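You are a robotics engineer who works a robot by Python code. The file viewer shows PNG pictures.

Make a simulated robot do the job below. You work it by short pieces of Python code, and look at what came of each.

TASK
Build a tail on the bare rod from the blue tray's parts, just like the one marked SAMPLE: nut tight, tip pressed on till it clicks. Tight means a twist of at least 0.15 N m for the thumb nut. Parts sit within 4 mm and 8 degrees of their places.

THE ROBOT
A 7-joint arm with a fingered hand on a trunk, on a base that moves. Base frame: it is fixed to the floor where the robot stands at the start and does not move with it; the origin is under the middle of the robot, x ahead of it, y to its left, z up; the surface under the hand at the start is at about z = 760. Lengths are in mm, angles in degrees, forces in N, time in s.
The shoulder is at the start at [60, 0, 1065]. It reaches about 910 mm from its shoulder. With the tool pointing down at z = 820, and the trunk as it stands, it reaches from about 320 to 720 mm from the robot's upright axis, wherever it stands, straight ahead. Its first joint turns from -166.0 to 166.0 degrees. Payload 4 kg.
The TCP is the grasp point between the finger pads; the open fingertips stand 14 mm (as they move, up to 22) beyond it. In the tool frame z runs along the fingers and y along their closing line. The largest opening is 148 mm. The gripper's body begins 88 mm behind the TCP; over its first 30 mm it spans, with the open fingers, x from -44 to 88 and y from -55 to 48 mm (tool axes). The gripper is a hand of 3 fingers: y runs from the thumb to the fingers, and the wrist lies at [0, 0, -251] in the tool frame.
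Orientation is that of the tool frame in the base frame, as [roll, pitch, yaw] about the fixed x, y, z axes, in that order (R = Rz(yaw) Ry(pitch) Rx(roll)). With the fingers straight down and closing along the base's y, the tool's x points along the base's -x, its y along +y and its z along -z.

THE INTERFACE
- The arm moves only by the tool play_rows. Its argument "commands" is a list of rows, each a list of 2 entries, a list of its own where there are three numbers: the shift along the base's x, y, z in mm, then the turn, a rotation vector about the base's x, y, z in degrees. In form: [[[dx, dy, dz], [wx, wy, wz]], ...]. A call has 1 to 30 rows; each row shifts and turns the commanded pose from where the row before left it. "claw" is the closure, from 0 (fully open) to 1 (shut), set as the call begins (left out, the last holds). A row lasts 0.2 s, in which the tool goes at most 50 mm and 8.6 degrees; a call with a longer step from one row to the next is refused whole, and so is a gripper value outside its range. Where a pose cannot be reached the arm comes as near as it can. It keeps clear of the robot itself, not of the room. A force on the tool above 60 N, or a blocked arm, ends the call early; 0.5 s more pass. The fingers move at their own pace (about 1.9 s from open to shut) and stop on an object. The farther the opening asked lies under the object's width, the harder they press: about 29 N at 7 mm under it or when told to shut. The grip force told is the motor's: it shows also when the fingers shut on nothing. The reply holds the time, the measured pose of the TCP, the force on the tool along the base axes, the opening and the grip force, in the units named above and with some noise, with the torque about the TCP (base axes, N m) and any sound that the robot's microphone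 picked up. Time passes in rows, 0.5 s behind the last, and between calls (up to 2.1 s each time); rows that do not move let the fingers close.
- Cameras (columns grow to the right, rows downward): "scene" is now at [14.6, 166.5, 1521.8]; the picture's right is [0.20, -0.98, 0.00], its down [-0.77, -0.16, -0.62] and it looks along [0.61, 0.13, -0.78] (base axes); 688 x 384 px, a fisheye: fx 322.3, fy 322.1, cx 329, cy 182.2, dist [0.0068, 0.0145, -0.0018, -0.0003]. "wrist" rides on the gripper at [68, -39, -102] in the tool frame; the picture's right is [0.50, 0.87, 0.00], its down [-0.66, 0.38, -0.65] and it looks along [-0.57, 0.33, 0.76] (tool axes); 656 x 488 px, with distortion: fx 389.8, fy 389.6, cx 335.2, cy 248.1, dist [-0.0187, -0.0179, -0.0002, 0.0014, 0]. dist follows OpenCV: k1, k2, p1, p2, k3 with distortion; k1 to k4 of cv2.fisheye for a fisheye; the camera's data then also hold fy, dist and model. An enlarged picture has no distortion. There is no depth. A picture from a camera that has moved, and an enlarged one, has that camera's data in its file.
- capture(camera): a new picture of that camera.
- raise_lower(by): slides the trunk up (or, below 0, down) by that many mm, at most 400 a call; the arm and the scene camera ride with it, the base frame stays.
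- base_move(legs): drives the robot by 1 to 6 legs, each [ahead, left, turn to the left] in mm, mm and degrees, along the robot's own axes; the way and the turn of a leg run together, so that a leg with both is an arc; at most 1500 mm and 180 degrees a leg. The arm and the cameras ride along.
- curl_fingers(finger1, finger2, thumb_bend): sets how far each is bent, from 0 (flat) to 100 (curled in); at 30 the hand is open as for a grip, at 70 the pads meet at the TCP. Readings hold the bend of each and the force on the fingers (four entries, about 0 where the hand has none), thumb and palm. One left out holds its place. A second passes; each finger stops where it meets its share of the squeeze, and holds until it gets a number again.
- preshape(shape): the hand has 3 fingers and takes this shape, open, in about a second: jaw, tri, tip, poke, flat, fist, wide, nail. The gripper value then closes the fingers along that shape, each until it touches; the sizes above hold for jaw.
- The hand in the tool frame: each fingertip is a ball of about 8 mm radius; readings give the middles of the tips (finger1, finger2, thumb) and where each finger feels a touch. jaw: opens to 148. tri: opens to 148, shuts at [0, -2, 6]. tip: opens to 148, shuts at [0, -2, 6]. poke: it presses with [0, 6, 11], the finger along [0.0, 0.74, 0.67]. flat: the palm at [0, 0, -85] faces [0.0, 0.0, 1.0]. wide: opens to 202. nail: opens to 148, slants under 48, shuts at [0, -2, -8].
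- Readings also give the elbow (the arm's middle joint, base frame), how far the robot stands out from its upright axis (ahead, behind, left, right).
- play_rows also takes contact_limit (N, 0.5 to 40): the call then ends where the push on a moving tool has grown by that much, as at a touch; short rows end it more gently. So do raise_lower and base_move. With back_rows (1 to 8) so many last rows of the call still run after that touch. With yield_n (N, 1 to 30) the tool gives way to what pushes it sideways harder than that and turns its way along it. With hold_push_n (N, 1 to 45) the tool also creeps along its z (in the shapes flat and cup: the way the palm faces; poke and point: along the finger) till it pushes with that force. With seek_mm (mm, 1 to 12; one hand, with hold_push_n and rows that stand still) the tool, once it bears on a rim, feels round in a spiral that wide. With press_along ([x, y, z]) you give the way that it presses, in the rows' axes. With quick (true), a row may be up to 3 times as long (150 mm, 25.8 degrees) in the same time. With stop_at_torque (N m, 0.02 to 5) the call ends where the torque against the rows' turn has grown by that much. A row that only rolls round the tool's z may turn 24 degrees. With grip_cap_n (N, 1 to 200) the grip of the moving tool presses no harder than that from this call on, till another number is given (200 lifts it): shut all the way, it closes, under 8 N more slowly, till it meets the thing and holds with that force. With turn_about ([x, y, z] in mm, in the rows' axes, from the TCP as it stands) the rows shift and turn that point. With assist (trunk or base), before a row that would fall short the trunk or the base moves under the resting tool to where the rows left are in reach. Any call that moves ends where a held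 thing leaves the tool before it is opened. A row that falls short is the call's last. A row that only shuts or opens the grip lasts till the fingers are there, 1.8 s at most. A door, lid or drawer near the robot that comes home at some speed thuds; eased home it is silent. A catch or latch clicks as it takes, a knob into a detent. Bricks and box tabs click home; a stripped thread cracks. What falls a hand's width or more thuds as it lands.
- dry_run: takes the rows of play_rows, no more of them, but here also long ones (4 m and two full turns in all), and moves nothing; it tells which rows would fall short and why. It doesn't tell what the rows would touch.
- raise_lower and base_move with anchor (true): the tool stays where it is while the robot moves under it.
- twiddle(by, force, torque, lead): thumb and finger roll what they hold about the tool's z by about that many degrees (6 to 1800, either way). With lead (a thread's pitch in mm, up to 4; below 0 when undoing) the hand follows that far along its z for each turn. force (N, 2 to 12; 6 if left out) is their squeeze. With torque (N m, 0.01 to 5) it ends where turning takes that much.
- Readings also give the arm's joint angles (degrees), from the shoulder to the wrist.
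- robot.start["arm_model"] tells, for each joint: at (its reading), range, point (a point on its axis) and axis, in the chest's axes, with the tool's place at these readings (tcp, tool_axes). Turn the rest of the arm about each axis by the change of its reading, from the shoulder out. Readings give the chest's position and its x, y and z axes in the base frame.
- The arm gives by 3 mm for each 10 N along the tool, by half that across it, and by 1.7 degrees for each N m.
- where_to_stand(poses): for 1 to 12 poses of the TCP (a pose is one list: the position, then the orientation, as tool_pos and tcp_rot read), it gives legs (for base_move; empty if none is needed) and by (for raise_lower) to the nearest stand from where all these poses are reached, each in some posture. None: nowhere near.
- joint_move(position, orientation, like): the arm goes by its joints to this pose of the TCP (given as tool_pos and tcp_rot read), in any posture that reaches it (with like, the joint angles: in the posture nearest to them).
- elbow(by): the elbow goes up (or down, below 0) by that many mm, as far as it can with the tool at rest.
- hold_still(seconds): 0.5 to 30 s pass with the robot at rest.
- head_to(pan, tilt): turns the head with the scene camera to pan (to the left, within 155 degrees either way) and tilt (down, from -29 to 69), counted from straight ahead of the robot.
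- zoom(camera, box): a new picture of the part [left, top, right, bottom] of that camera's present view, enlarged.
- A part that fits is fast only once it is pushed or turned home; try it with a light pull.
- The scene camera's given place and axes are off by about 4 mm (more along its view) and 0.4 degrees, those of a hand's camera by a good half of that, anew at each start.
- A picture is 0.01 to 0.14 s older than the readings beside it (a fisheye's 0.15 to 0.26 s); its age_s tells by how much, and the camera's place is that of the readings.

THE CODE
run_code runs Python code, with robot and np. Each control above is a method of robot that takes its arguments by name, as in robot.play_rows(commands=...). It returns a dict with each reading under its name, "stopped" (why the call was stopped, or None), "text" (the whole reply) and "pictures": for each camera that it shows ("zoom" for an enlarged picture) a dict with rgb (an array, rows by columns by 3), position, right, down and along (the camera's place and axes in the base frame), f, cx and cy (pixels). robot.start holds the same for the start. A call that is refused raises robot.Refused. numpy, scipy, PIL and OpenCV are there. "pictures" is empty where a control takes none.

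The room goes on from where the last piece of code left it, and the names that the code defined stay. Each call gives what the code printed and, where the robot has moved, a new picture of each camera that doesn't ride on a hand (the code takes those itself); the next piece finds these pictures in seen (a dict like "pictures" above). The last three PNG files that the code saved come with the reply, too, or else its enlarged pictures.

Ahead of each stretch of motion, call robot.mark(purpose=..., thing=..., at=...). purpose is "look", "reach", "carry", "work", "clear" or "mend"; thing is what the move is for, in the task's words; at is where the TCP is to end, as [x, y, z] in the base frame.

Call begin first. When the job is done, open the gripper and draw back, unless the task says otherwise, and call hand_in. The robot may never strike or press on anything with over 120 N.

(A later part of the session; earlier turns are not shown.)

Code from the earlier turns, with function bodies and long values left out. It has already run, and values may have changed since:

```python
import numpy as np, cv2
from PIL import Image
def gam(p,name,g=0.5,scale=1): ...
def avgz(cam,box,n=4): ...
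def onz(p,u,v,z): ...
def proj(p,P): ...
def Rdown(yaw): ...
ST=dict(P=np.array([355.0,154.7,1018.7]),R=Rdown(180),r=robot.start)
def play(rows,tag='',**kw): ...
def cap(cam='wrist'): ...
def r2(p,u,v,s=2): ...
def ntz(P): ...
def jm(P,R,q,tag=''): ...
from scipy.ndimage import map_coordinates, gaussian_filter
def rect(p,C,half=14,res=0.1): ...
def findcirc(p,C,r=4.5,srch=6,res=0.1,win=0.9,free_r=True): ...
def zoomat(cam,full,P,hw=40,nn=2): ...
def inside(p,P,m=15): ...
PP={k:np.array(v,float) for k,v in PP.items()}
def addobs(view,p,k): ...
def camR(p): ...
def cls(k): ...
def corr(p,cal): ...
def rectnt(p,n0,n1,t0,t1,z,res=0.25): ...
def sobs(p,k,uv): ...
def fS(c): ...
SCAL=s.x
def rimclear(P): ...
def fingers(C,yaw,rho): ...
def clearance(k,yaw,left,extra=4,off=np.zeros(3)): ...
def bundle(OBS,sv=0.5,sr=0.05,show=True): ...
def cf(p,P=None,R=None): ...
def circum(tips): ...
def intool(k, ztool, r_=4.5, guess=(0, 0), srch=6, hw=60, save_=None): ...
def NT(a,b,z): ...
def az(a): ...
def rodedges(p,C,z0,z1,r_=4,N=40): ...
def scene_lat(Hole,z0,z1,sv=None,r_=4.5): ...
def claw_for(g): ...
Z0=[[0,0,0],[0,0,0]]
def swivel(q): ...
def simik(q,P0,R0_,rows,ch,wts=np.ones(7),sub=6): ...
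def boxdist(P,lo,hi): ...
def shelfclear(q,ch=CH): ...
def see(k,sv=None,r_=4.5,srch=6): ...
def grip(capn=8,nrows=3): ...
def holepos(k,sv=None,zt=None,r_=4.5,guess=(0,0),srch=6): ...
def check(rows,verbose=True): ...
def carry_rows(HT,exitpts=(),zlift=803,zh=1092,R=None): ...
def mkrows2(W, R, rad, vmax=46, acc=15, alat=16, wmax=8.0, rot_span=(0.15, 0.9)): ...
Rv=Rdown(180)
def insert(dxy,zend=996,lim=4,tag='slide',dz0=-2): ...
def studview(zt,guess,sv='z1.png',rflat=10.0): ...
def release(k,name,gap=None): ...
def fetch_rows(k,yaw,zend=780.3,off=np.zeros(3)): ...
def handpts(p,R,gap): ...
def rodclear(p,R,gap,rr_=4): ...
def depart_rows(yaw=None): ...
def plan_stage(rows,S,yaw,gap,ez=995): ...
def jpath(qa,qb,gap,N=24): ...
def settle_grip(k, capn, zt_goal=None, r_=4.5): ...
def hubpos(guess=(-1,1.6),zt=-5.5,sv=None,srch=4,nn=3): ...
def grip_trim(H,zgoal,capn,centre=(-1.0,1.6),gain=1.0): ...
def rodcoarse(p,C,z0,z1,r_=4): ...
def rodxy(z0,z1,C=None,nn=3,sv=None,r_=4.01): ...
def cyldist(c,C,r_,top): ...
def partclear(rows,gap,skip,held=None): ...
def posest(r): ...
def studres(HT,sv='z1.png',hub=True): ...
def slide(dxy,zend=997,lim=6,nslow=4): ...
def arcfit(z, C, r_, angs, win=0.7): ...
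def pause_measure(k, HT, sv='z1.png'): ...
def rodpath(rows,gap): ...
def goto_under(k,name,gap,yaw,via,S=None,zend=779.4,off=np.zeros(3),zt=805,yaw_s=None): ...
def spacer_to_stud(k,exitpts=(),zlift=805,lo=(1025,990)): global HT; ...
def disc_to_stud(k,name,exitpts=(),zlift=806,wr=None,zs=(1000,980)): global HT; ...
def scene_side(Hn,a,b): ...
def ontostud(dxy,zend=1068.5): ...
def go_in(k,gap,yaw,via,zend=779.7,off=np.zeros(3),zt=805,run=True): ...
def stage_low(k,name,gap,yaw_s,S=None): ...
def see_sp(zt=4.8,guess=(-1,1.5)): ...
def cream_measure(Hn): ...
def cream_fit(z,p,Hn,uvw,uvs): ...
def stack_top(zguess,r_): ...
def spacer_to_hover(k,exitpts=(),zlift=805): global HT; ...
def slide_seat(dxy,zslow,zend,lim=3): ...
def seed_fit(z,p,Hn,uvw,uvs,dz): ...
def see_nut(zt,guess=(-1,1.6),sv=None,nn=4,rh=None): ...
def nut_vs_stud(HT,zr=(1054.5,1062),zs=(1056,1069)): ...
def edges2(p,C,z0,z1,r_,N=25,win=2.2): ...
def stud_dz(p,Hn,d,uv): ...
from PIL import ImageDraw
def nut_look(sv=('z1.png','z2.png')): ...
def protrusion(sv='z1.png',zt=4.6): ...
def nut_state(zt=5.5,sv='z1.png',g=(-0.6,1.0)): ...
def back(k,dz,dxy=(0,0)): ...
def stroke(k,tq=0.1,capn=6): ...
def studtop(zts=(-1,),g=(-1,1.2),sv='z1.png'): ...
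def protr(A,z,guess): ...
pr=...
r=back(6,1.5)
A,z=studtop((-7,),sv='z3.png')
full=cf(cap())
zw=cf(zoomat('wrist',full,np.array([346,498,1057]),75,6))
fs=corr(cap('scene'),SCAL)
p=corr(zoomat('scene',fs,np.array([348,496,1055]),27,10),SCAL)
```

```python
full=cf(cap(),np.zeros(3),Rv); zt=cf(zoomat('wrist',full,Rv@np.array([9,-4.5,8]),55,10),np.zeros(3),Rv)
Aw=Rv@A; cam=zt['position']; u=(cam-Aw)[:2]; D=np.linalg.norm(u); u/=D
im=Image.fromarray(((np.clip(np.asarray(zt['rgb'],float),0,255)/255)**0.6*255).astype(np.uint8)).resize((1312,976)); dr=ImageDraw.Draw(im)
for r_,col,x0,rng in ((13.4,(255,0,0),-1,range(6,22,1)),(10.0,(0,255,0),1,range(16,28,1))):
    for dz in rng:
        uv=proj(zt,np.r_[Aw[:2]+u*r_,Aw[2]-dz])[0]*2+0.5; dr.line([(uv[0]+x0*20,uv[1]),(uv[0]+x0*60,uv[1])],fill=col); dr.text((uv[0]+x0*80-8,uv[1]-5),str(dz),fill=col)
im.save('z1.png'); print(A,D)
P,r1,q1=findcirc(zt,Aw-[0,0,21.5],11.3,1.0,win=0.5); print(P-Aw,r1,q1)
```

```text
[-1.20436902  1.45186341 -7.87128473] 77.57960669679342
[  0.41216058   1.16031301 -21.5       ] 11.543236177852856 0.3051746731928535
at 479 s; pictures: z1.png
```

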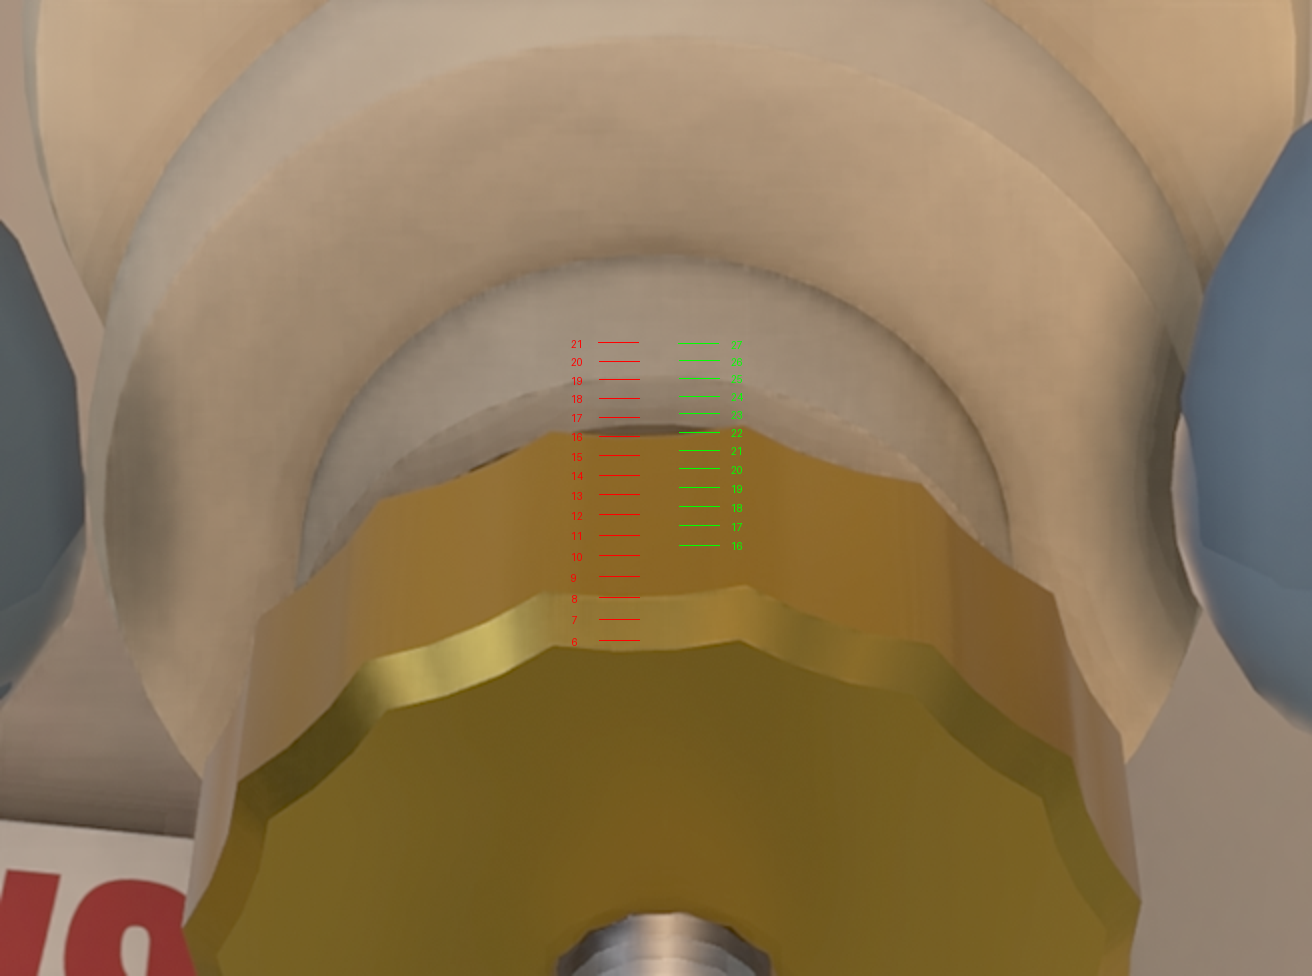

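```python
r=play([Z0]*3,'grip',claw=1.0,grip_cap_n=16); print(r['finger forces'],r['wrist_torque'],r.get('mean force'),r['touch'])
A0,z=studtop((-7.8,),sv='z3.png')
P0=ST['P'].copy(); r=play([[[0,0,0],[0,0,-7]]]*14,'turn',stop_at_torque=0.2); print(r['finger forces'],r['wrist_torque'],r['joint angles'])
if r['stopped']: ST['P']=P0
A,z=studtop((-7.8,)); print(protr(A,z,7.9))
```

```text
grip t 480.8 pos [345.5, 497.5, 1064.0] cmd [344.8, 498.0, 1064.8] rot [-179.9, 0.1, 168.4] F [-0.3, -0.1, -0.7] gap 19.4 grip 16.3 elb n,t,z 322 114 1299 chest z 1058.9   
[14.9, 14.5, 0.1, 0.0, 14.4, 0.0] [0.02, 0.01, -0.02] [0.06, -0.03, 0.19] [[11.2, 6.4, 6.3], [-11.3, 6.7, 5.5], [-0.2, -12.1, 6.3]]
  stud top in tool [-1.1   1.16 -7.86] 0.022
turn t 482.5 pos [344.3, 497.3, 1064.6] cmd [344.3, 497.3, 1064.6] rot [180.0, 0.3, 136.2] F [-0.6, 2.6, -0.2] gap 18.5 grip 15.9 elb n,t,z 308 118 1305 chest z 1058.9 STOP: stopped in row 6: the torque grew by the amount asked; the commanded pose is now the measured one 
[19.1, 19.8, 0.1, 0.1, 13.5, 0.0] [0.03, -0.01, 0.27] [-58.0, 38.5, 26.9, 58.7, -16.5, 86.3, 34.5]
  stud top in tool [-1.71  1.98 -7.74] 0.021
7.8
at 482 s; pictures: scene, z3.png, z1.png
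```

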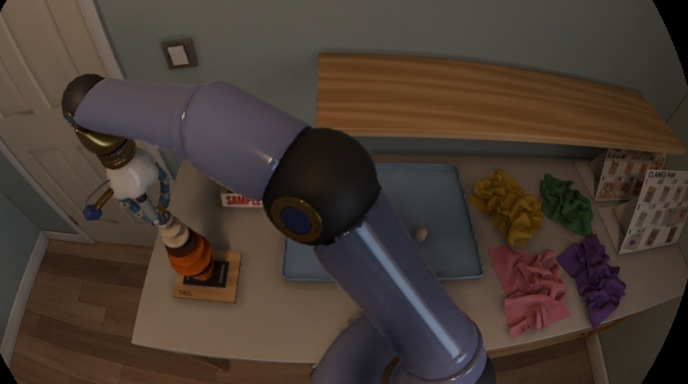

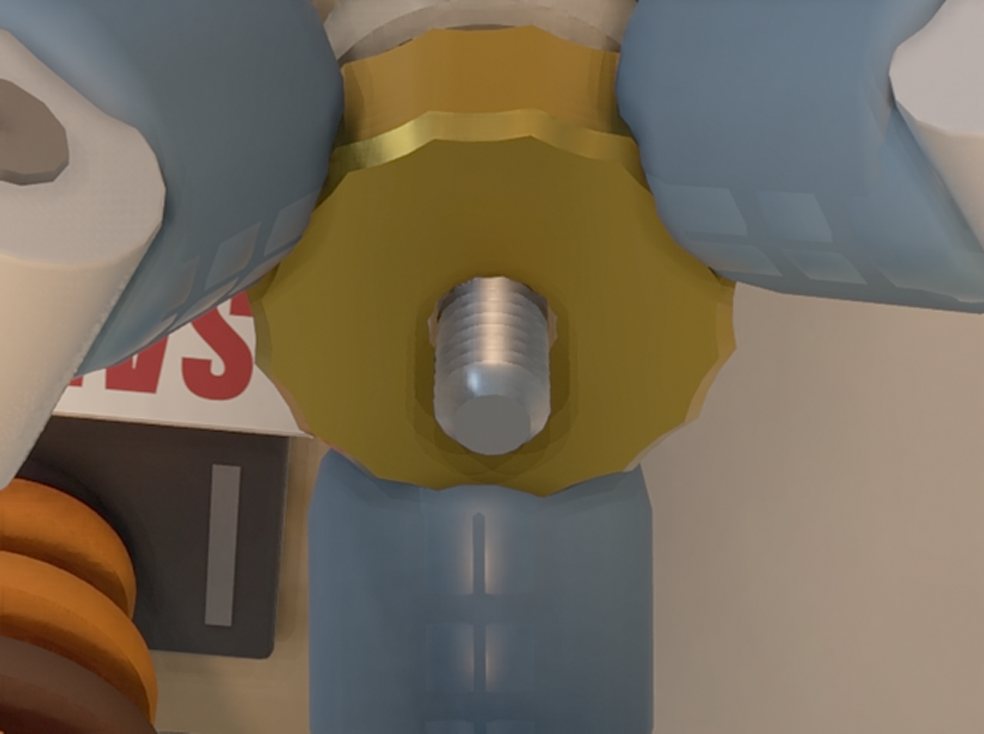

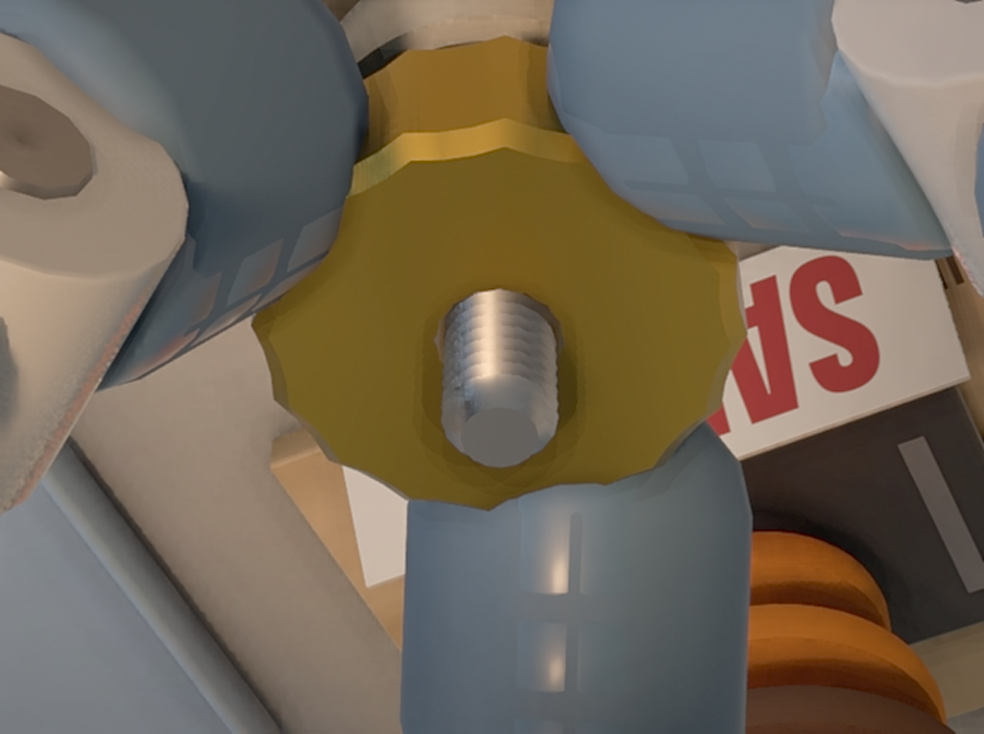

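```python
import os,glob
print(os.getcwd()); fl=sorted(glob.glob('*')); print(len(fl)); print(fl[:60]); print([f for f in fl if not f[0].isdigit()])
pics=[k for k,v in globals().items() if isinstance(v,dict) and 'rgb' in v]; 
for k in pics:
    v=globals()[k]
    try:
        uv=proj(v,NT(725,350,1058))[0]; H_,W_=np.asarray(v['rgb']).shape[:2]
        if 0<uv[0]<W_ and 0<uv[1]<H_: print(k,round(v['f']),np.round(v['position']),uv.round())
    except Exception as e: print(k,e)
```

```text
/workdir/runs/start0
7
['now.json', 'pics', 'printed.txt', 'w0.png', 'z1.png', 'z2.png', 'z3.png']
['now.json', 'pics', 'printed.txt', 'w0.png', 'z1.png', 'z2.png', 'z3.png']
s 322 [ 126.  136. 1522.] [227. 112.]
SC 322 [  15.  166. 1522.] [255.  86.]
WL 390 [ 272.  229. 1064.] [648. 413.]
S2 322 [ 126.  136. 1516.] [226. 111.]
WE 390 [ 288.  461. 1221.] [157. 405.]
fs 322 [ 128.  136. 1513.] [224. 110.]
at 482 s; pictures: none, as the robot has not moved
```

```python
fl=sorted(glob.glob('pics/*.png'),key=lambda f:int(os.path.basename(f).split('_')[0]) if os.path.basename(f).split('_')[0].isdigit() else -1); print(len(fl), fl[:5])
sel=fl[:150]; Wd=110; sheet=Image.new('RGB',(Wd*15,Wd*10)); dr=ImageDraw.Draw(sheet)
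for i,f in enumerate(sel):
    im=Image.open(f).convert('RGB'); im.thumbnail((Wd,Wd)); im=im.point(lambda x:int(255*(x/255)**0.7)); sheet.paste(im,((i%15)*Wd,(i//15)*Wd)); dr.text(((i%15)*Wd+2,(i//15)*Wd+2),os.path.basename(f)[:-4],fill=(255,255,0))
sheet.save('z1.png')
```

```text
1636 ['pics/000_scene.png', 'pics/000_wrist.png', 'pics/001_scene.png', 'pics/002_zoom.png', 'pics/003_zoom.png']
at 482 s; pictures: z1.png
```

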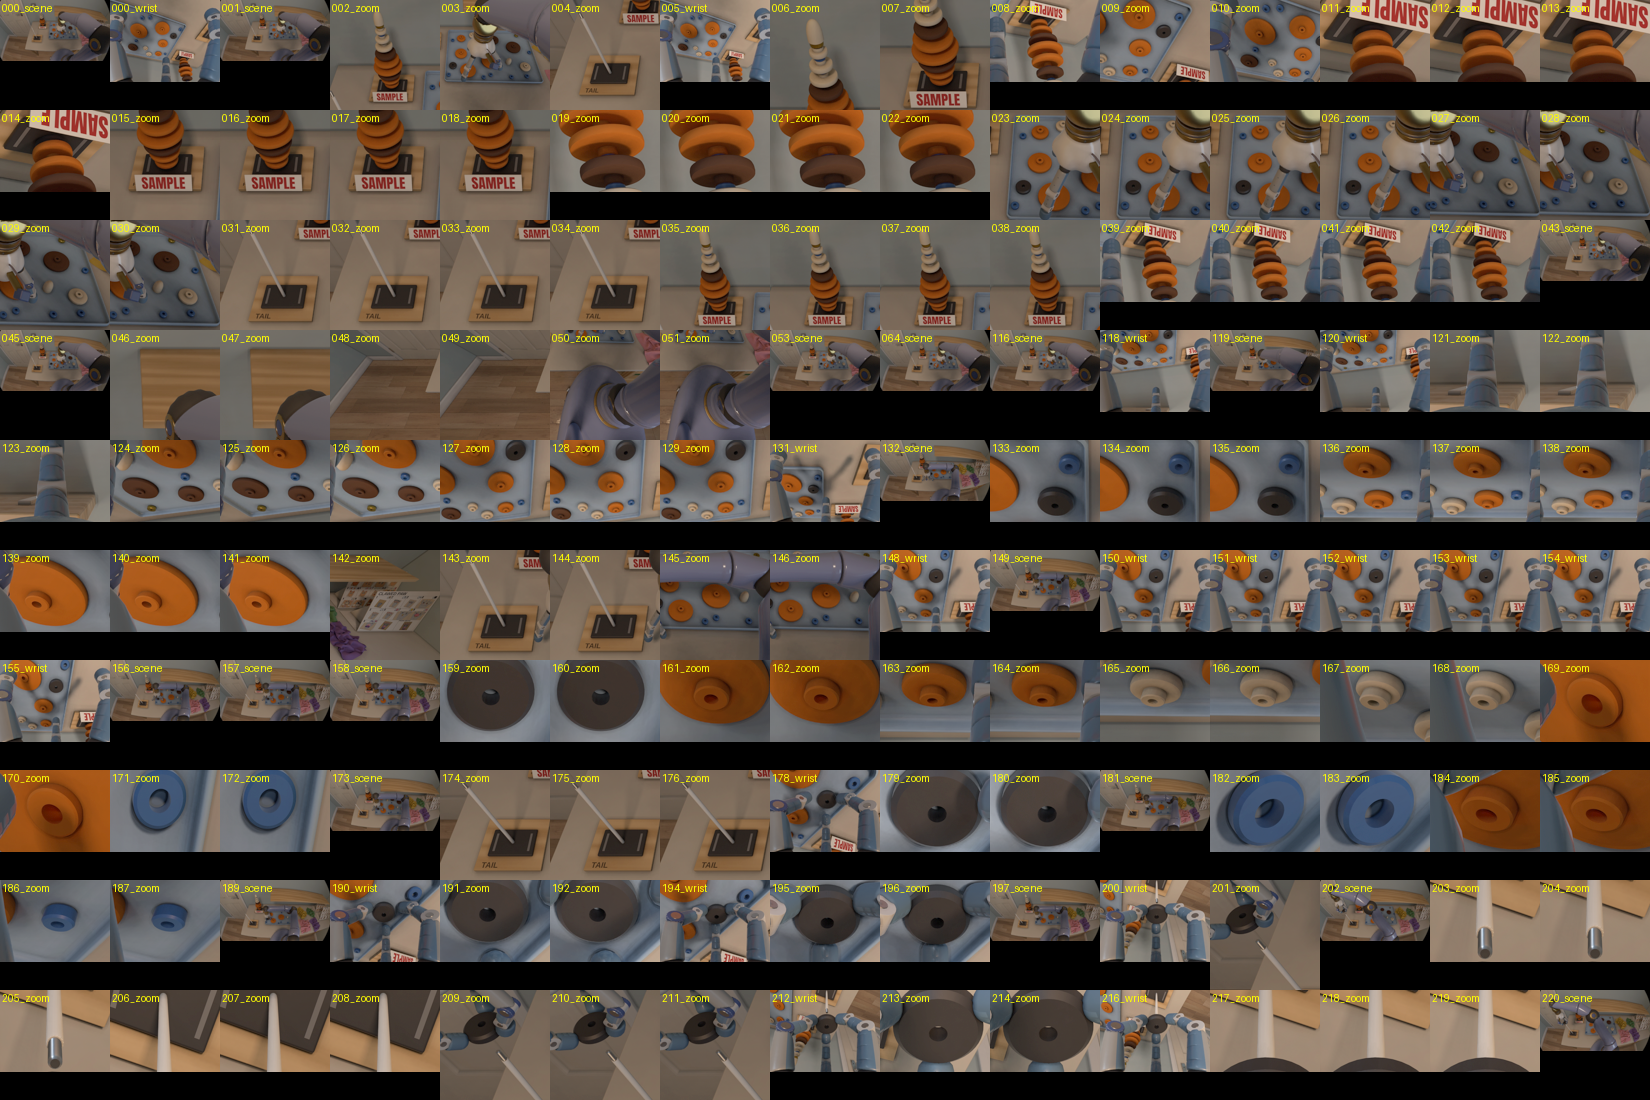

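```python
im=Image.open('pics/006_zoom.png').convert('RGB'); print(im.size); im=im.point(lambda x:int(255*(x/255)**0.6)); im.crop((190,100,450,460)).resize((780,1080),Image.BICUBIC).save('z1.png')
full=cf(cap()); gam(full,'z2.png',0.7,1.5); print(proj(full,[NT(725,350,1058),NT(725,350,1040)]))
```

```text
(688, 688)
[[408.53336993 494.2480926 ]
 [405.73150139 471.23411783]]
at 482 s; pictures: z1.png, z2.png
```

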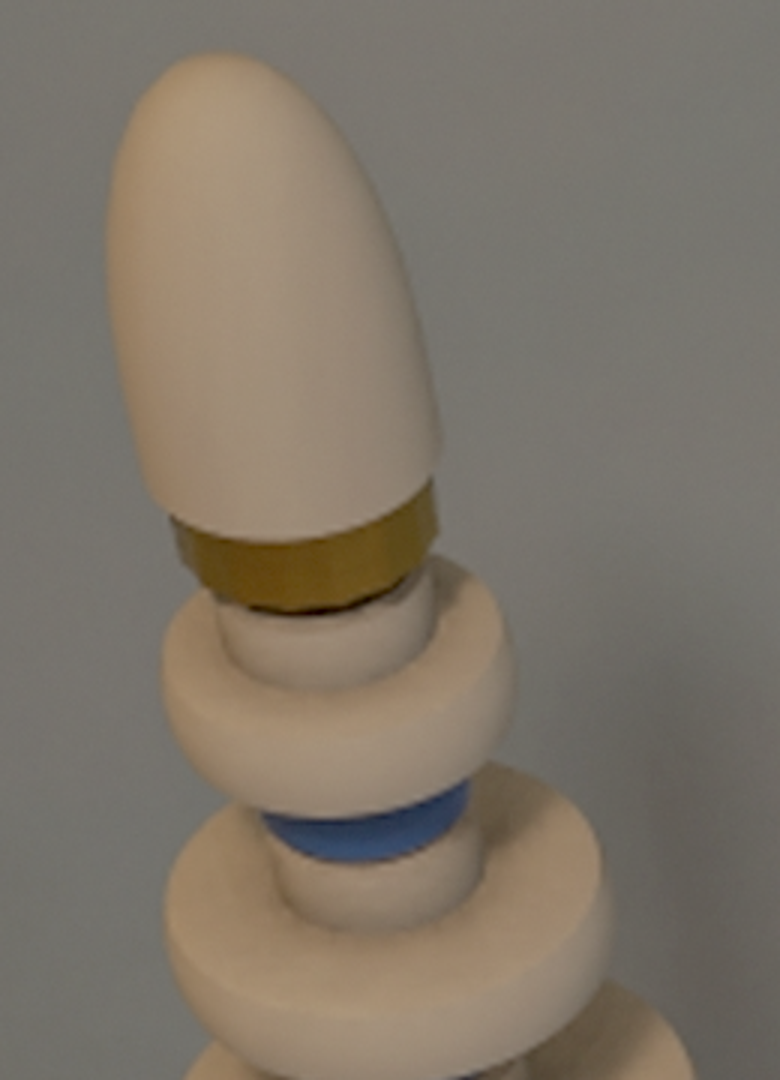

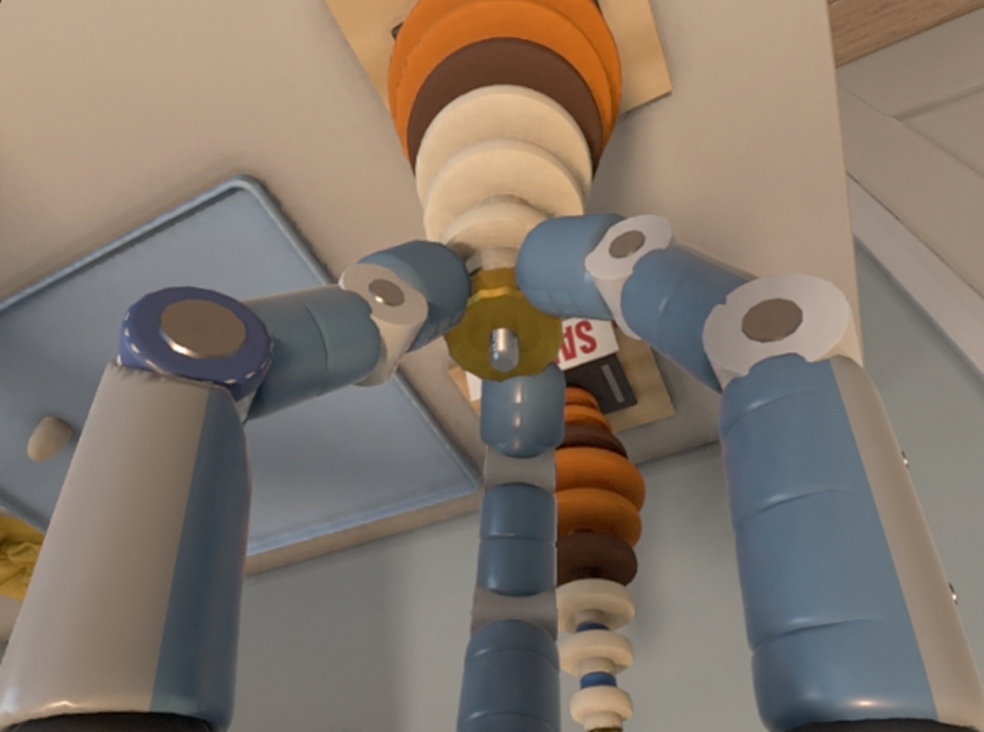

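```python
zs_=cf(avgz('wrist',[345,406,455,488],12)); gam(zs_,'z1.png',0.6,2); print(zs_['f'],zs_['position'])
```

```text
2252.7 [ 270.97856985  517.18569557 1165.26822499]
at 482 s; pictures: z1.png
```

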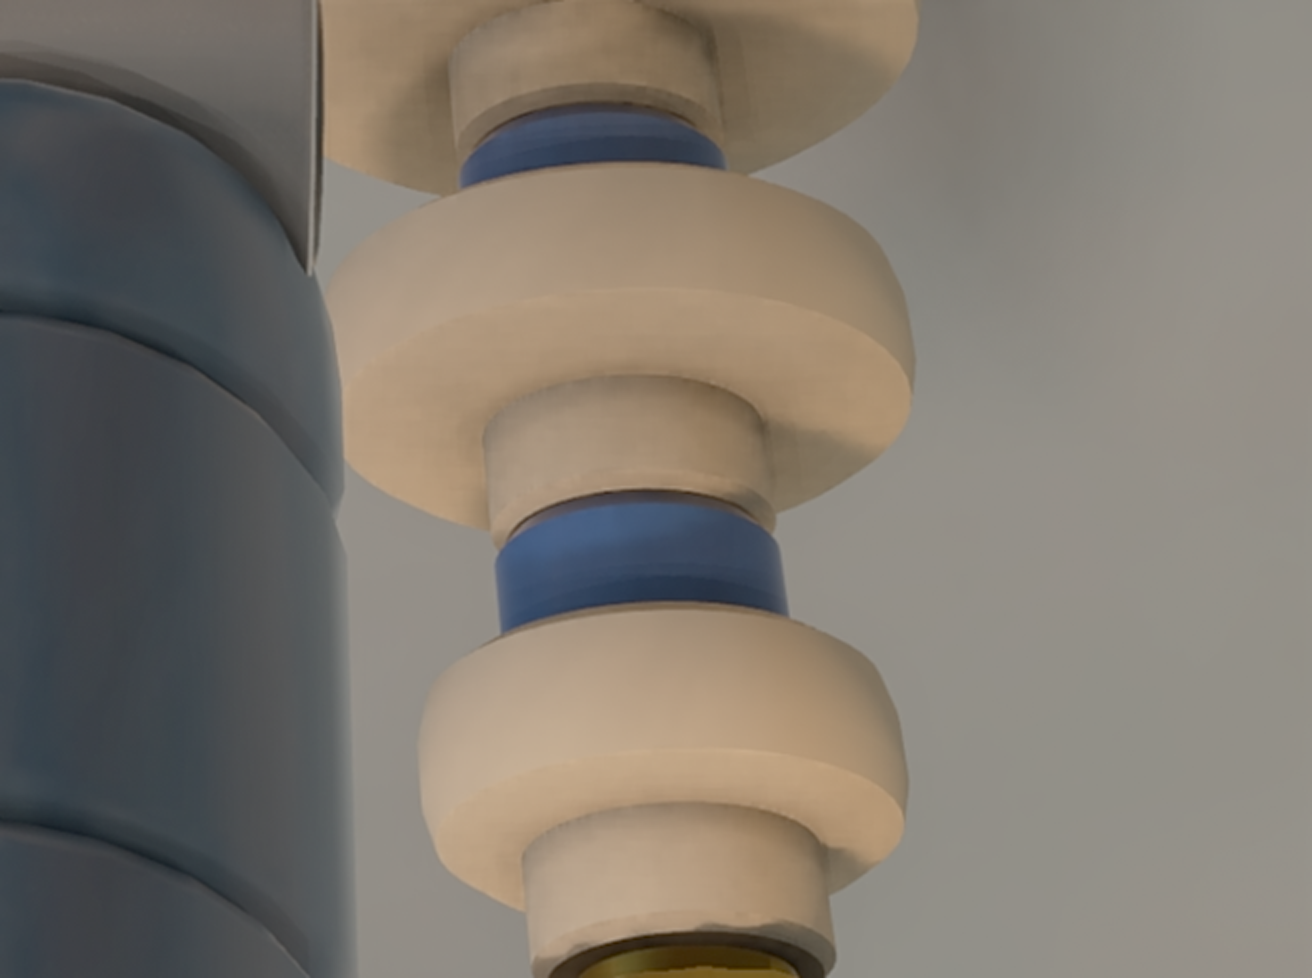

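```python
def phase(z,A,dz=7.8):
    C=Rv@A-[0,0,dz]; im=gaussian_filter(np.log(np.asarray(z['rgb'],float)+12),(1,1,0)); a0=np.degrees(np.arctan2(*(z['position']-C)[[1,0]])); out=[]
    for a_ in np.arange(-30,24,0.5):
        s_=np.arange(11.6,12.9,0.01); uv=proj(z,C+s_[:,None]*az(a0+a_)); pr=np.stack([map_coordinates(im[...,k],[uv[:,1],uv[:,0]],order=1) for k in range(3)],1)
        out.append((a0+a_,s_[np.linalg.norm(np.gradient(pr,axis=0),axis=1).argmax()]))
    out=np.array(out); best=max(np.arange(0,22.5,0.05),key=lambda ph:np.corrcoef(out[:,1],-np.abs(np.sin(np.radians(out[:,0]-ph)*8)))[0,1])
    return best,np.corrcoef(out[:,1],-np.abs(np.sin(np.radians(out[:,0]-best)*8)))[0,1]
fl=sorted(glob.glob('pics/*_zoom.png'),key=lambda f:int(os.path.basename(f).split('_')[0])); print([os.path.basename(f) for f in fl[-26:]])
z_now=z; z_bef=dict(z); z_bef['rgb']=np.mean([np.asarray(Image.open(f).convert('RGB'),float) for f in fl[-22:-17]],0)
gam(z_bef,'z1.png',0.6)
pb=phase(z_bef,A0); pn=phase(z_now,A); print(pb,pn)
print('world phase before',(pb[0]+168.4-180)%22.5,'after',(pn[0]+136.2-180)%22.5)
```

```text
['1900_zoom.png', '1901_zoom.png', '1902_zoom.png', '1903_zoom.png', '1906_zoom.png', '1907_zoom.png', '1908_zoom.png', '1909_zoom.png', '1910_zoom.png', '1913_zoom.png', '1914_zoom.png', '1915_zoom.png', '1916_zoom.png', '1917_zoom.png', '1920_zoom.png', '1921_zoom.png', '1922_zoom.png', '1923_zoom.png', '1924_zoom.png', '1925_zoom.png', '1926_zoom.png', '1927_zoom.png', '1928_zoom.png', '1929_zoom.png', '1930_zoom.png', '1931_zoom.png']
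(np.float64(20.900000000000002), np.float64(0.8524458752062802)) (np.float64(9.35), np.float64(0.6044491936949695))
world phase before 9.300000000000011 after 10.549999999999983
at 482 s; pictures: z1.png
```

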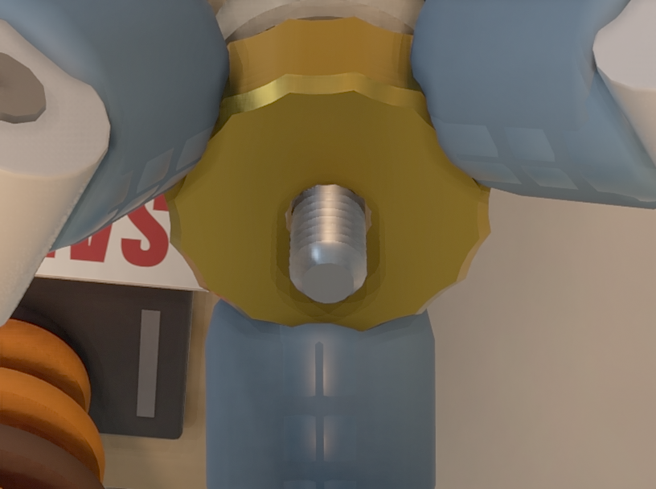

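```python
robot.mark(purpose='clear',thing='thumb nut',at=[345,498,1112])
r=play([Z0],'release',claw=claw_for(44)); print(r['fingertips'],r['wrist_torque'])
A1,z=studtop((-7.8,),sv='z3.png'); ph=phase(z,A1); print(ph,'world phase',(ph[0]+r['tcp_rot'][2]-180)%22.5, protr(A1,z,7.8))
P=ST['P']; T=PP['tip']; print(ntz(T))
W=[[P[0],P[1],1112],NT(452,325,1108),NT(495,0,935),[T[0],T[1],862],[T[0],T[1],836]]
rows=mkrows2(W,Rdown(210),[22,70,90,22],rot_span=(0.15,0.85))+[Z0]
c,ok=check(rows); m=rodpath(rows,44); print(len(rows))
```

```text
release t 483.8 pos [344.0, 496.1, 1065.5] cmd [344.8, 498.0, 1064.8] rot [-179.9, 0.2, 136.0] F [0.5, 0.7, 0.0] gap 45.6 grip 0.1 elb n,t,z 310 117 1303 chest z 1058.9   
[[26.2, 14.4, 6.2], [-27.0, 16.0, 6.3], [-0.3, -30.0, 6.0]] [-0.01, 0.0, 0.01]
  stud top in tool [-0.83  1.99 -7.66] 0.018
(np.float64(6.300000000000001), np.float64(0.9817813553416617)) world phase 7.300000000000011 7.8
[ 552.4 -137.   766. ]
  rows 21 min shelf clearance 0.7 | every row is in reach
  rod clearance 18.8
21
at 484 s; pictures: scene, z3.png
```

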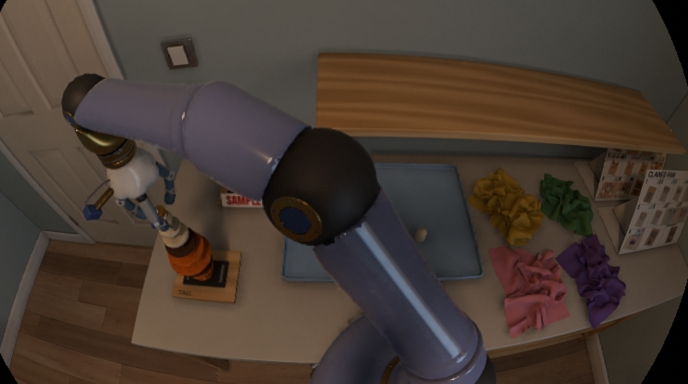

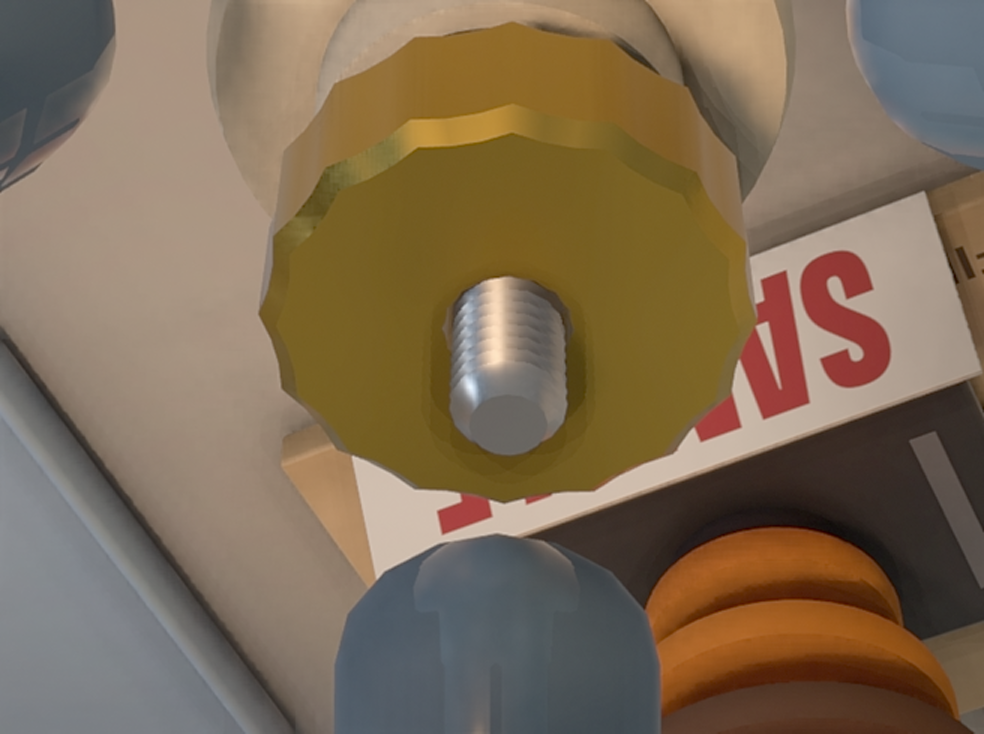

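```python
W=[[P[0],P[1],1112],NT(452,325,1108),NT(468,30,940),NT(492,-132,856),NT(512,-137,836)]
rows=mkrows2(W,Rdown(221.5),[22,70,90,18],rot_span=(0.15,0.85))+[Z0]
c,ok=check(rows); m=rodpath(rows,60); pc_=partclear(rows,60,'x'); assert ok and c>20 and m>10 and pc_>5
robot.mark(purpose='reach',thing='tip',at=[float(T[0]),float(T[1]),788])
r=play(rows,'to tip',claw=claw_for(60)); print(r['joint angles'],swivel(r['joint angles']))
fw=cf(cap()); gam(fw,'z1.png',0.7,1.3); zt_=cf(zoomat('wrist',fw,T+[0,0,25],80,5)); gam(zt_,'z2.png',0.6,1.5)
fs=corr(cap('scene'),SCAL)
pS=corr(zoomat('scene',fs,NT(725,350,1050),29,10),SCAL); pO=corr(zoomat('scene',fs,np.array([346,495,1040]),29,10),SCAL)
a=np.hstack([np.asarray(pO['rgb']),np.asarray(pS['rgb'])]); gam({'rgb':a},'z3.png',0.6,1.2)
```

```text
rows 21 min shelf clearance 42.0 | every row is in reach
  rod clearance 18.3
  nearest part (np.float64(20.9), 'tip')
to tip t 488.2 pos [528.9, -32.9, 836.6] cmd [529.1, -31.8, 836.0] rot [180.0, -0.1, -138.6] F [-0.5, -0.1, 0.3] gap 61.2 grip 0.0 elb n,t,z 324 -121 1350 chest z 1058.9   
[10.5, 24.3, 11.4, 127.2, -9.6, 29.5, -123.0] 4.698042238808051
at 488 s; pictures: scene, z1.png, z2.png, z3.png
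```

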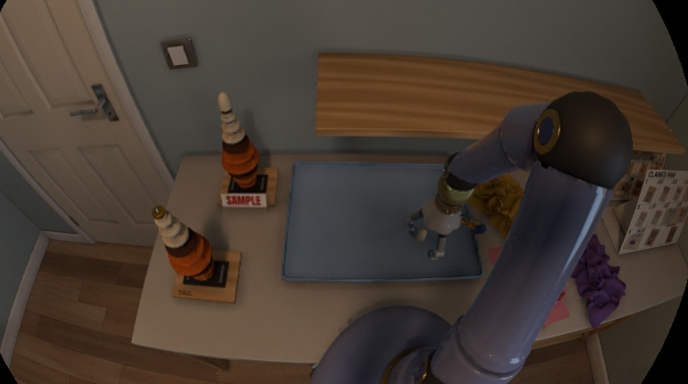

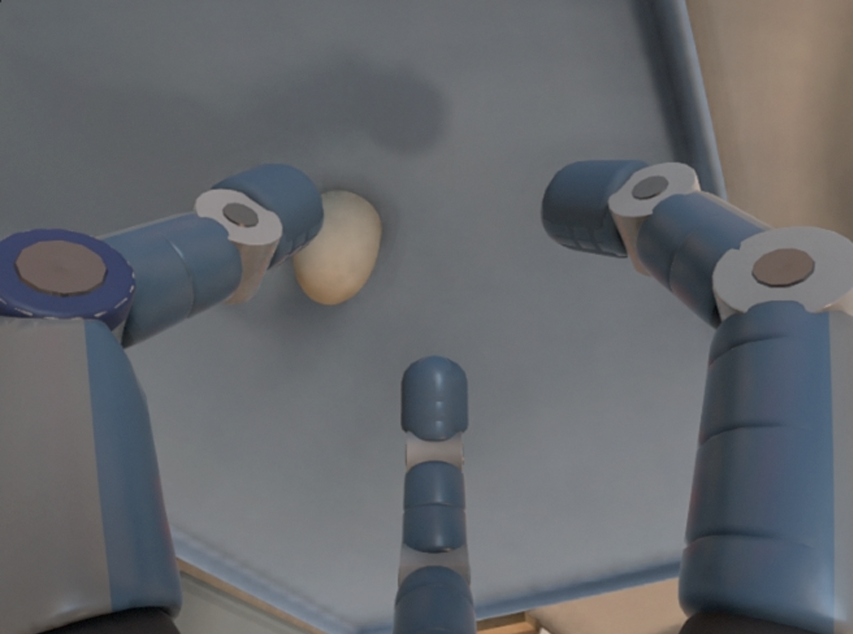

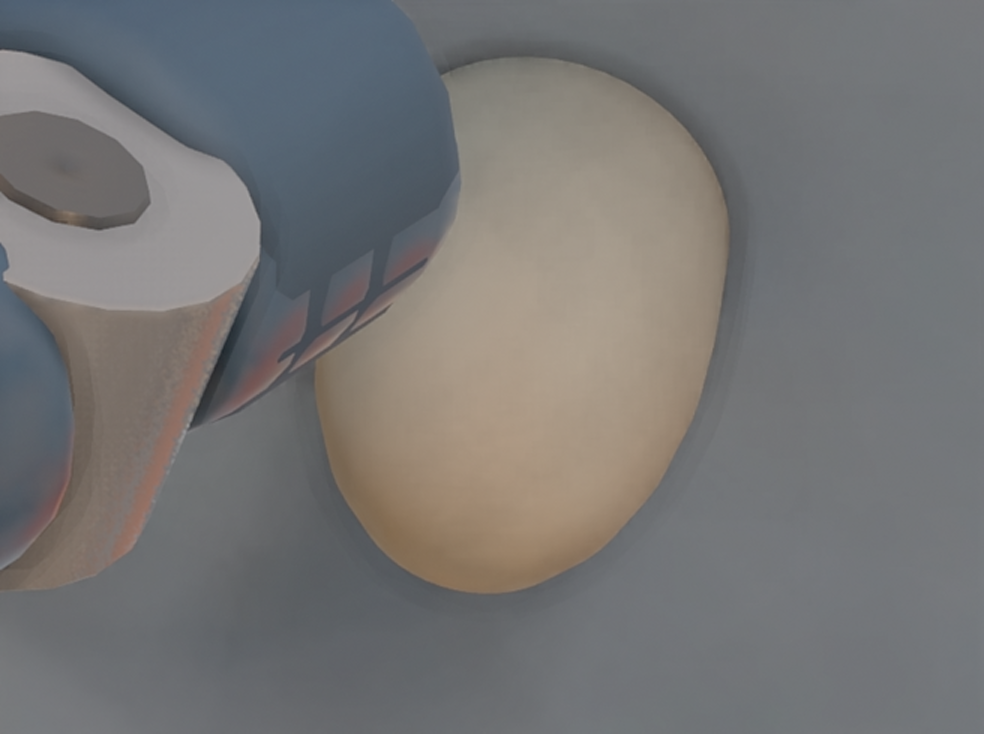

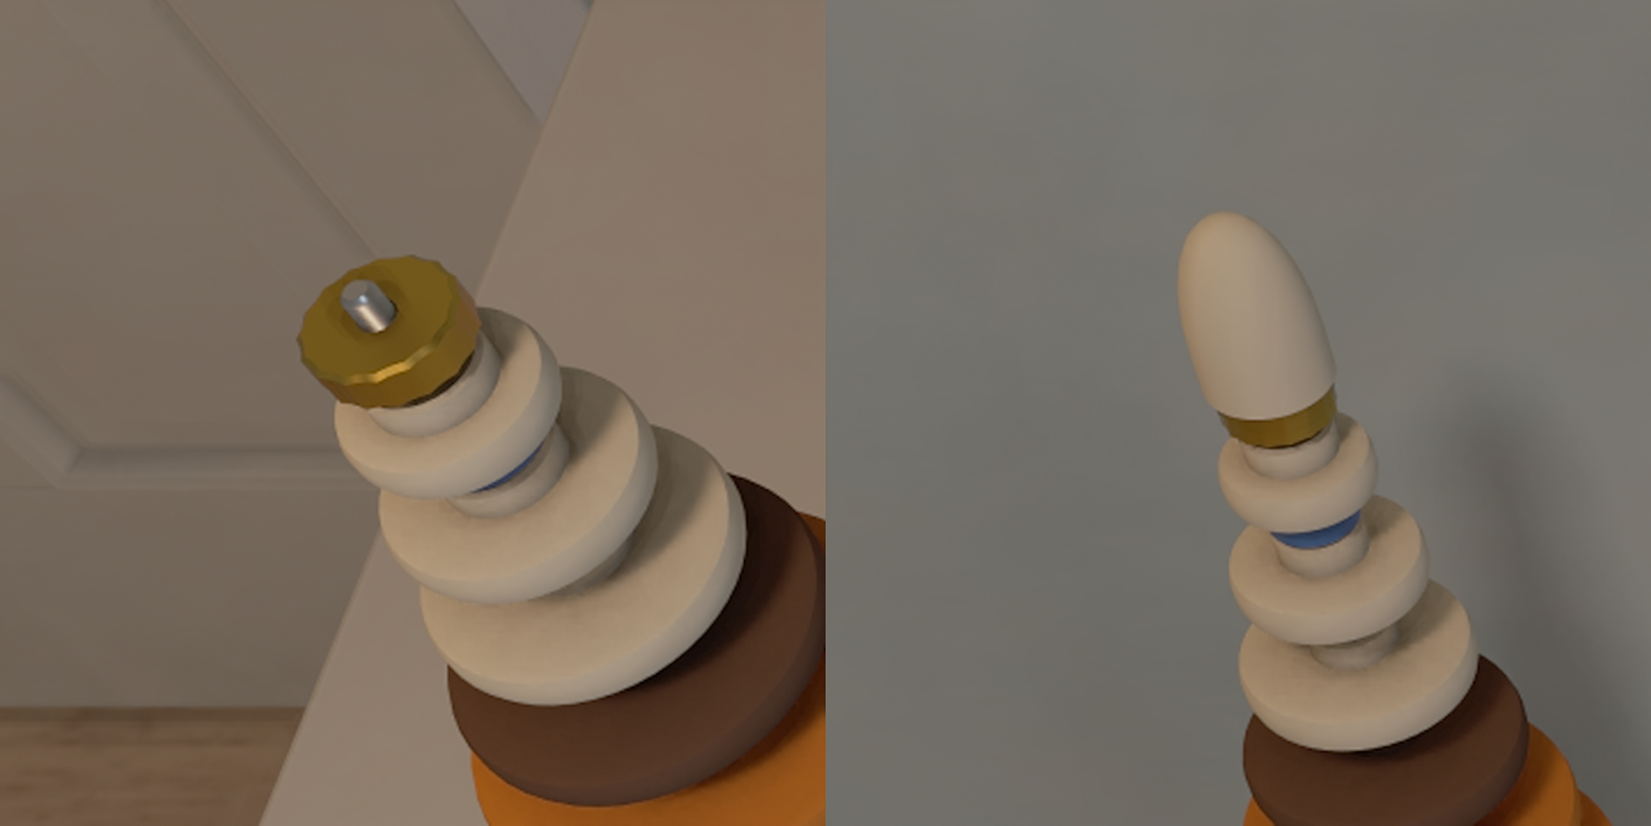

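```python
bO=corr(zoomat('scene',fs,np.array([346,495,775]),42,8),SCAL); bS=corr(zoomat('scene',fs,NT(725,350,775),38,8),SCAL)
gam(bO,'z1.png',0.55,1.5); gam(bS,'z2.png',0.55,1.5)
```

```text
at 488 s; pictures: z1.png, z2.png
```

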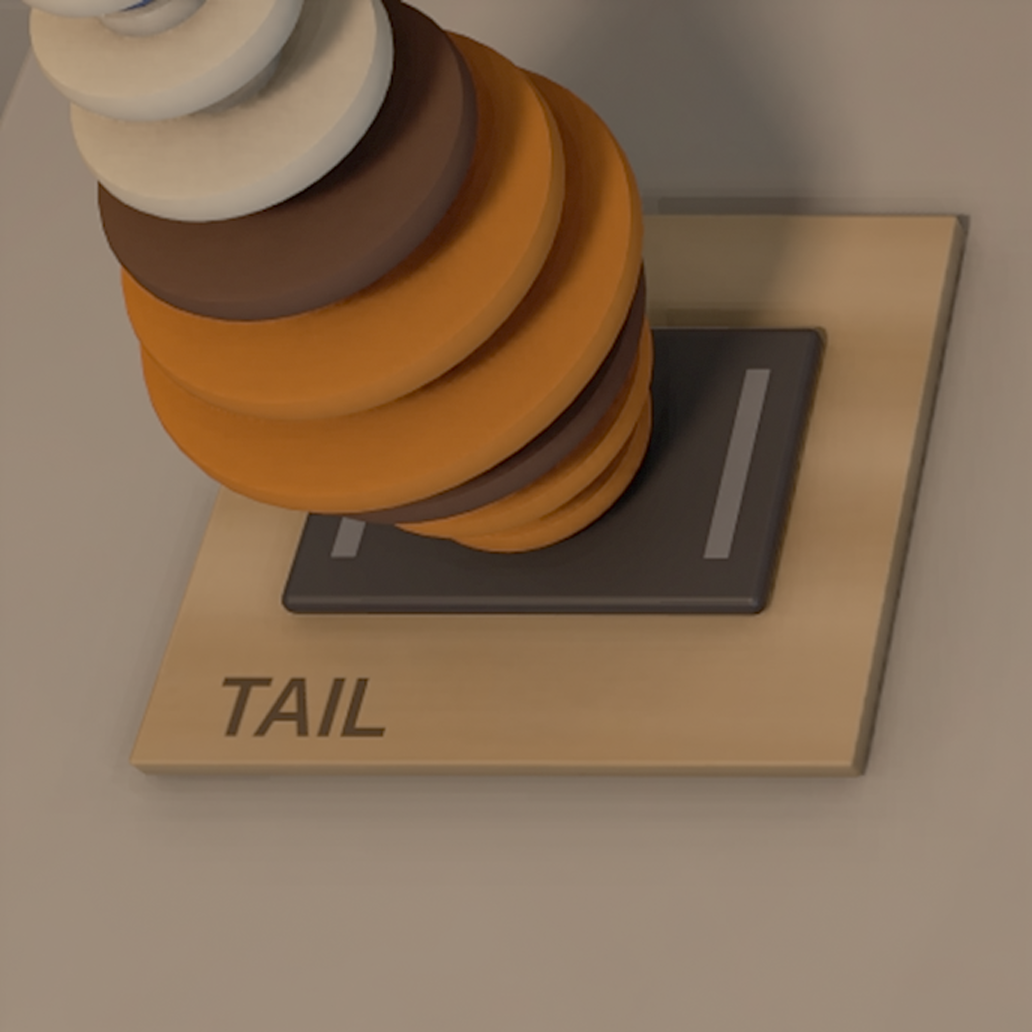

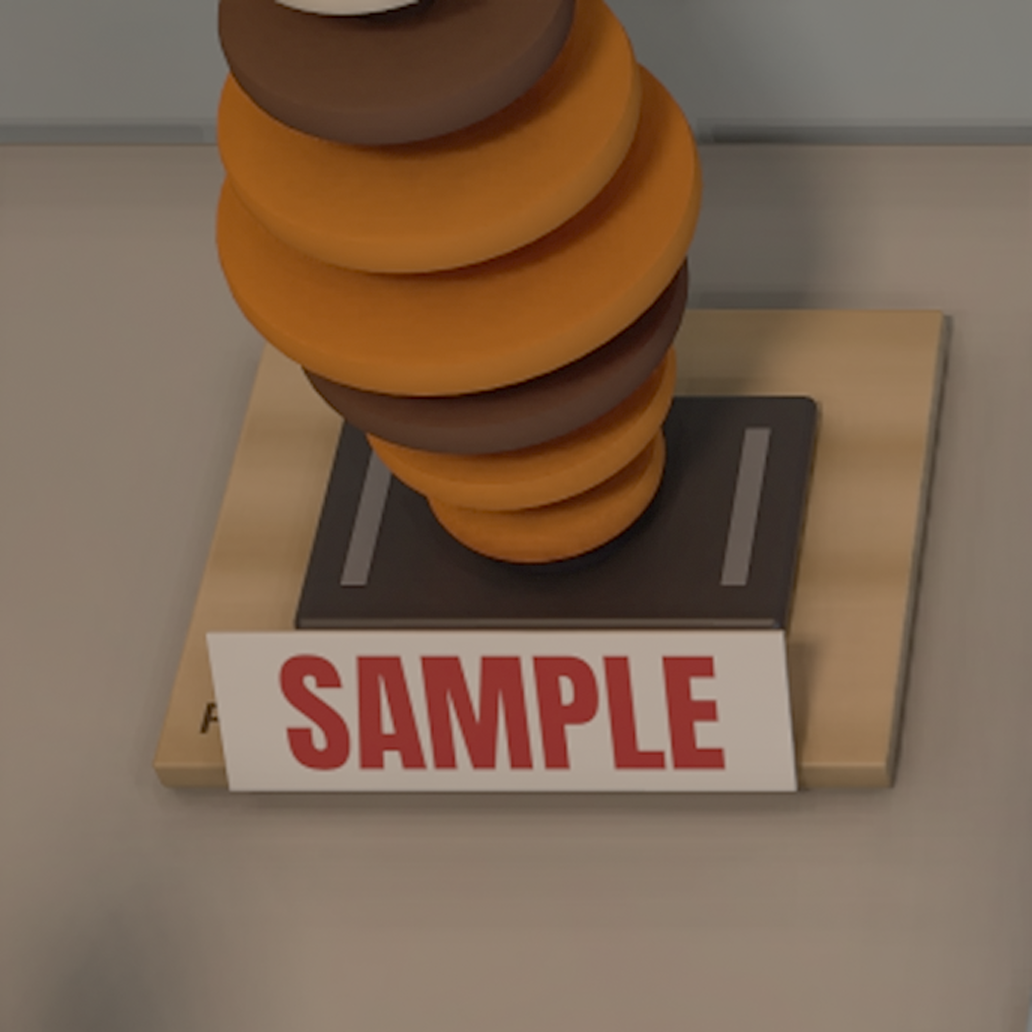

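```python
zpl=772
def plate(p,a,b): 
    A=onz(p,(a[0]+.5)/1.5-.5,(a[1]+.5)/1.5-.5,zpl); B=onz(p,(b[0]+.5)/1.5-.5,(b[1]+.5)/1.5-.5,zpl); return (A+B)/2,np.linalg.norm(A-B)
CO,dO=plate(bO,(770,369),(331,557)); CS_,dS=plate(bS,(770,429),(340,585)); print(CO.round(1),round(dO,2),CS_.round(1),round(dS,2))
mO=corr(zoomat('scene',fs,np.array([346,495,900]),36,8),SCAL); mS=corr(zoomat('scene',fs,NT(725,350,900),32,8),SCAL)
def edgez(p,C,r_,z0,z1,span=35):
    im=gaussian_filter(np.log(np.asarray(p['rgb'],float)+12),(1.2,1.2,0)); a0=np.degrees(np.arctan2(*(p['position']-C)[[1,0]])); zz=np.arange(z0,z1,0.05); G=0
    for a_ in np.linspace(-span,span,21):
        Q=np.c_[np.tile((C+r_*az(a0+a_))[:2],(len(zz),1)),zz]; uv=proj(p,Q); pr=np.stack([map_coordinates(im[...,k],[uv[:,1],uv[:,0]],order=1) for k in range(3)],1); G=G+np.gradient(pr,axis=0)
    g=np.linalg.norm(G,axis=1); return round(float(zz[g.argmax()]),1)
z0=1031
for nm,r_,zn,ps in (('oS',27,z0-240,(bO,bS)),('oM',35,z0-210,(bO,bS)),('bL',43,z0-180,(mO,mS)),('oXL',51,z0-150,(mO,mS)),('oL',43,z0-120,(mO,mS)),('bM',35,z0-90,(mO,mS)),('cL',28.5,z0-60,(pO,pS)),('cM',22.5,z0-30,(pO,pS)),('cS',16.5,z0,(pO,pS)),('nut',13.1,1055,(pO,pS))):
    w=9 if nm!='nut' else 6
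    a=edgez(ps[0],CO,r_,zn-w,zn+w); b=edgez(ps[1],CS_,r_,zn-w,zn+w); print(nm,a,b,round(a-b,1))
def ticks(p,C,name):
    im=Image.fromarray(((np.clip(np.asarray(p['rgb'],float),0,255)/255)**0.6*255).astype(np.uint8)).resize((688*3,688*3),Image.BICUBIC); dr=ImageDraw.Draw(im); u=(p['position']-C); u[2]=0; u/=np.linalg.norm(u)
    for zz in range(1044,1070,2):
        Q=C+u*13.1; Q[2]=zz; uv=proj(p,Q)[0]*3+1; dr.line([(uv[0]-6,uv[1]),(uv[0]+6,uv[1])],fill=(255,0,0)); dr.text((uv[0]+10,uv[1]-5),str(zz),fill=(255,255,255))
    Q[2]=1056; uv=proj(p,Q)[0]*3; return im.crop((int(uv[0])-300,int(uv[1])-400,int(uv[0])+300,int(uv[1])+300))
s_=Image.new('RGB',(1200,700)); s_.paste(ticks(pO,CO,''),(0,0)); s_.paste(ticks(pS,CS_,''),(600,0)); s_.save('z1.png')
```

```text
[349.5 499.9 772. ] 108.32 [646.4 484.9 772. ] 108.43
oS 785.0 785.0 0.0
oM 814.4 815.3 -0.9
bL 859.9 845.6 14.3
oXL 874.2 875.7 -1.5
oL 904.2 906.4 -2.2
bM 935.2 937.0 -1.8
cL 965.9 967.7 -1.8
cM 995.8 997.7 -1.9
cS 1025.0 1027.7 -2.7
nut 1049.0 1058.4 -9.4
at 488 s; pictures: z1.png
```

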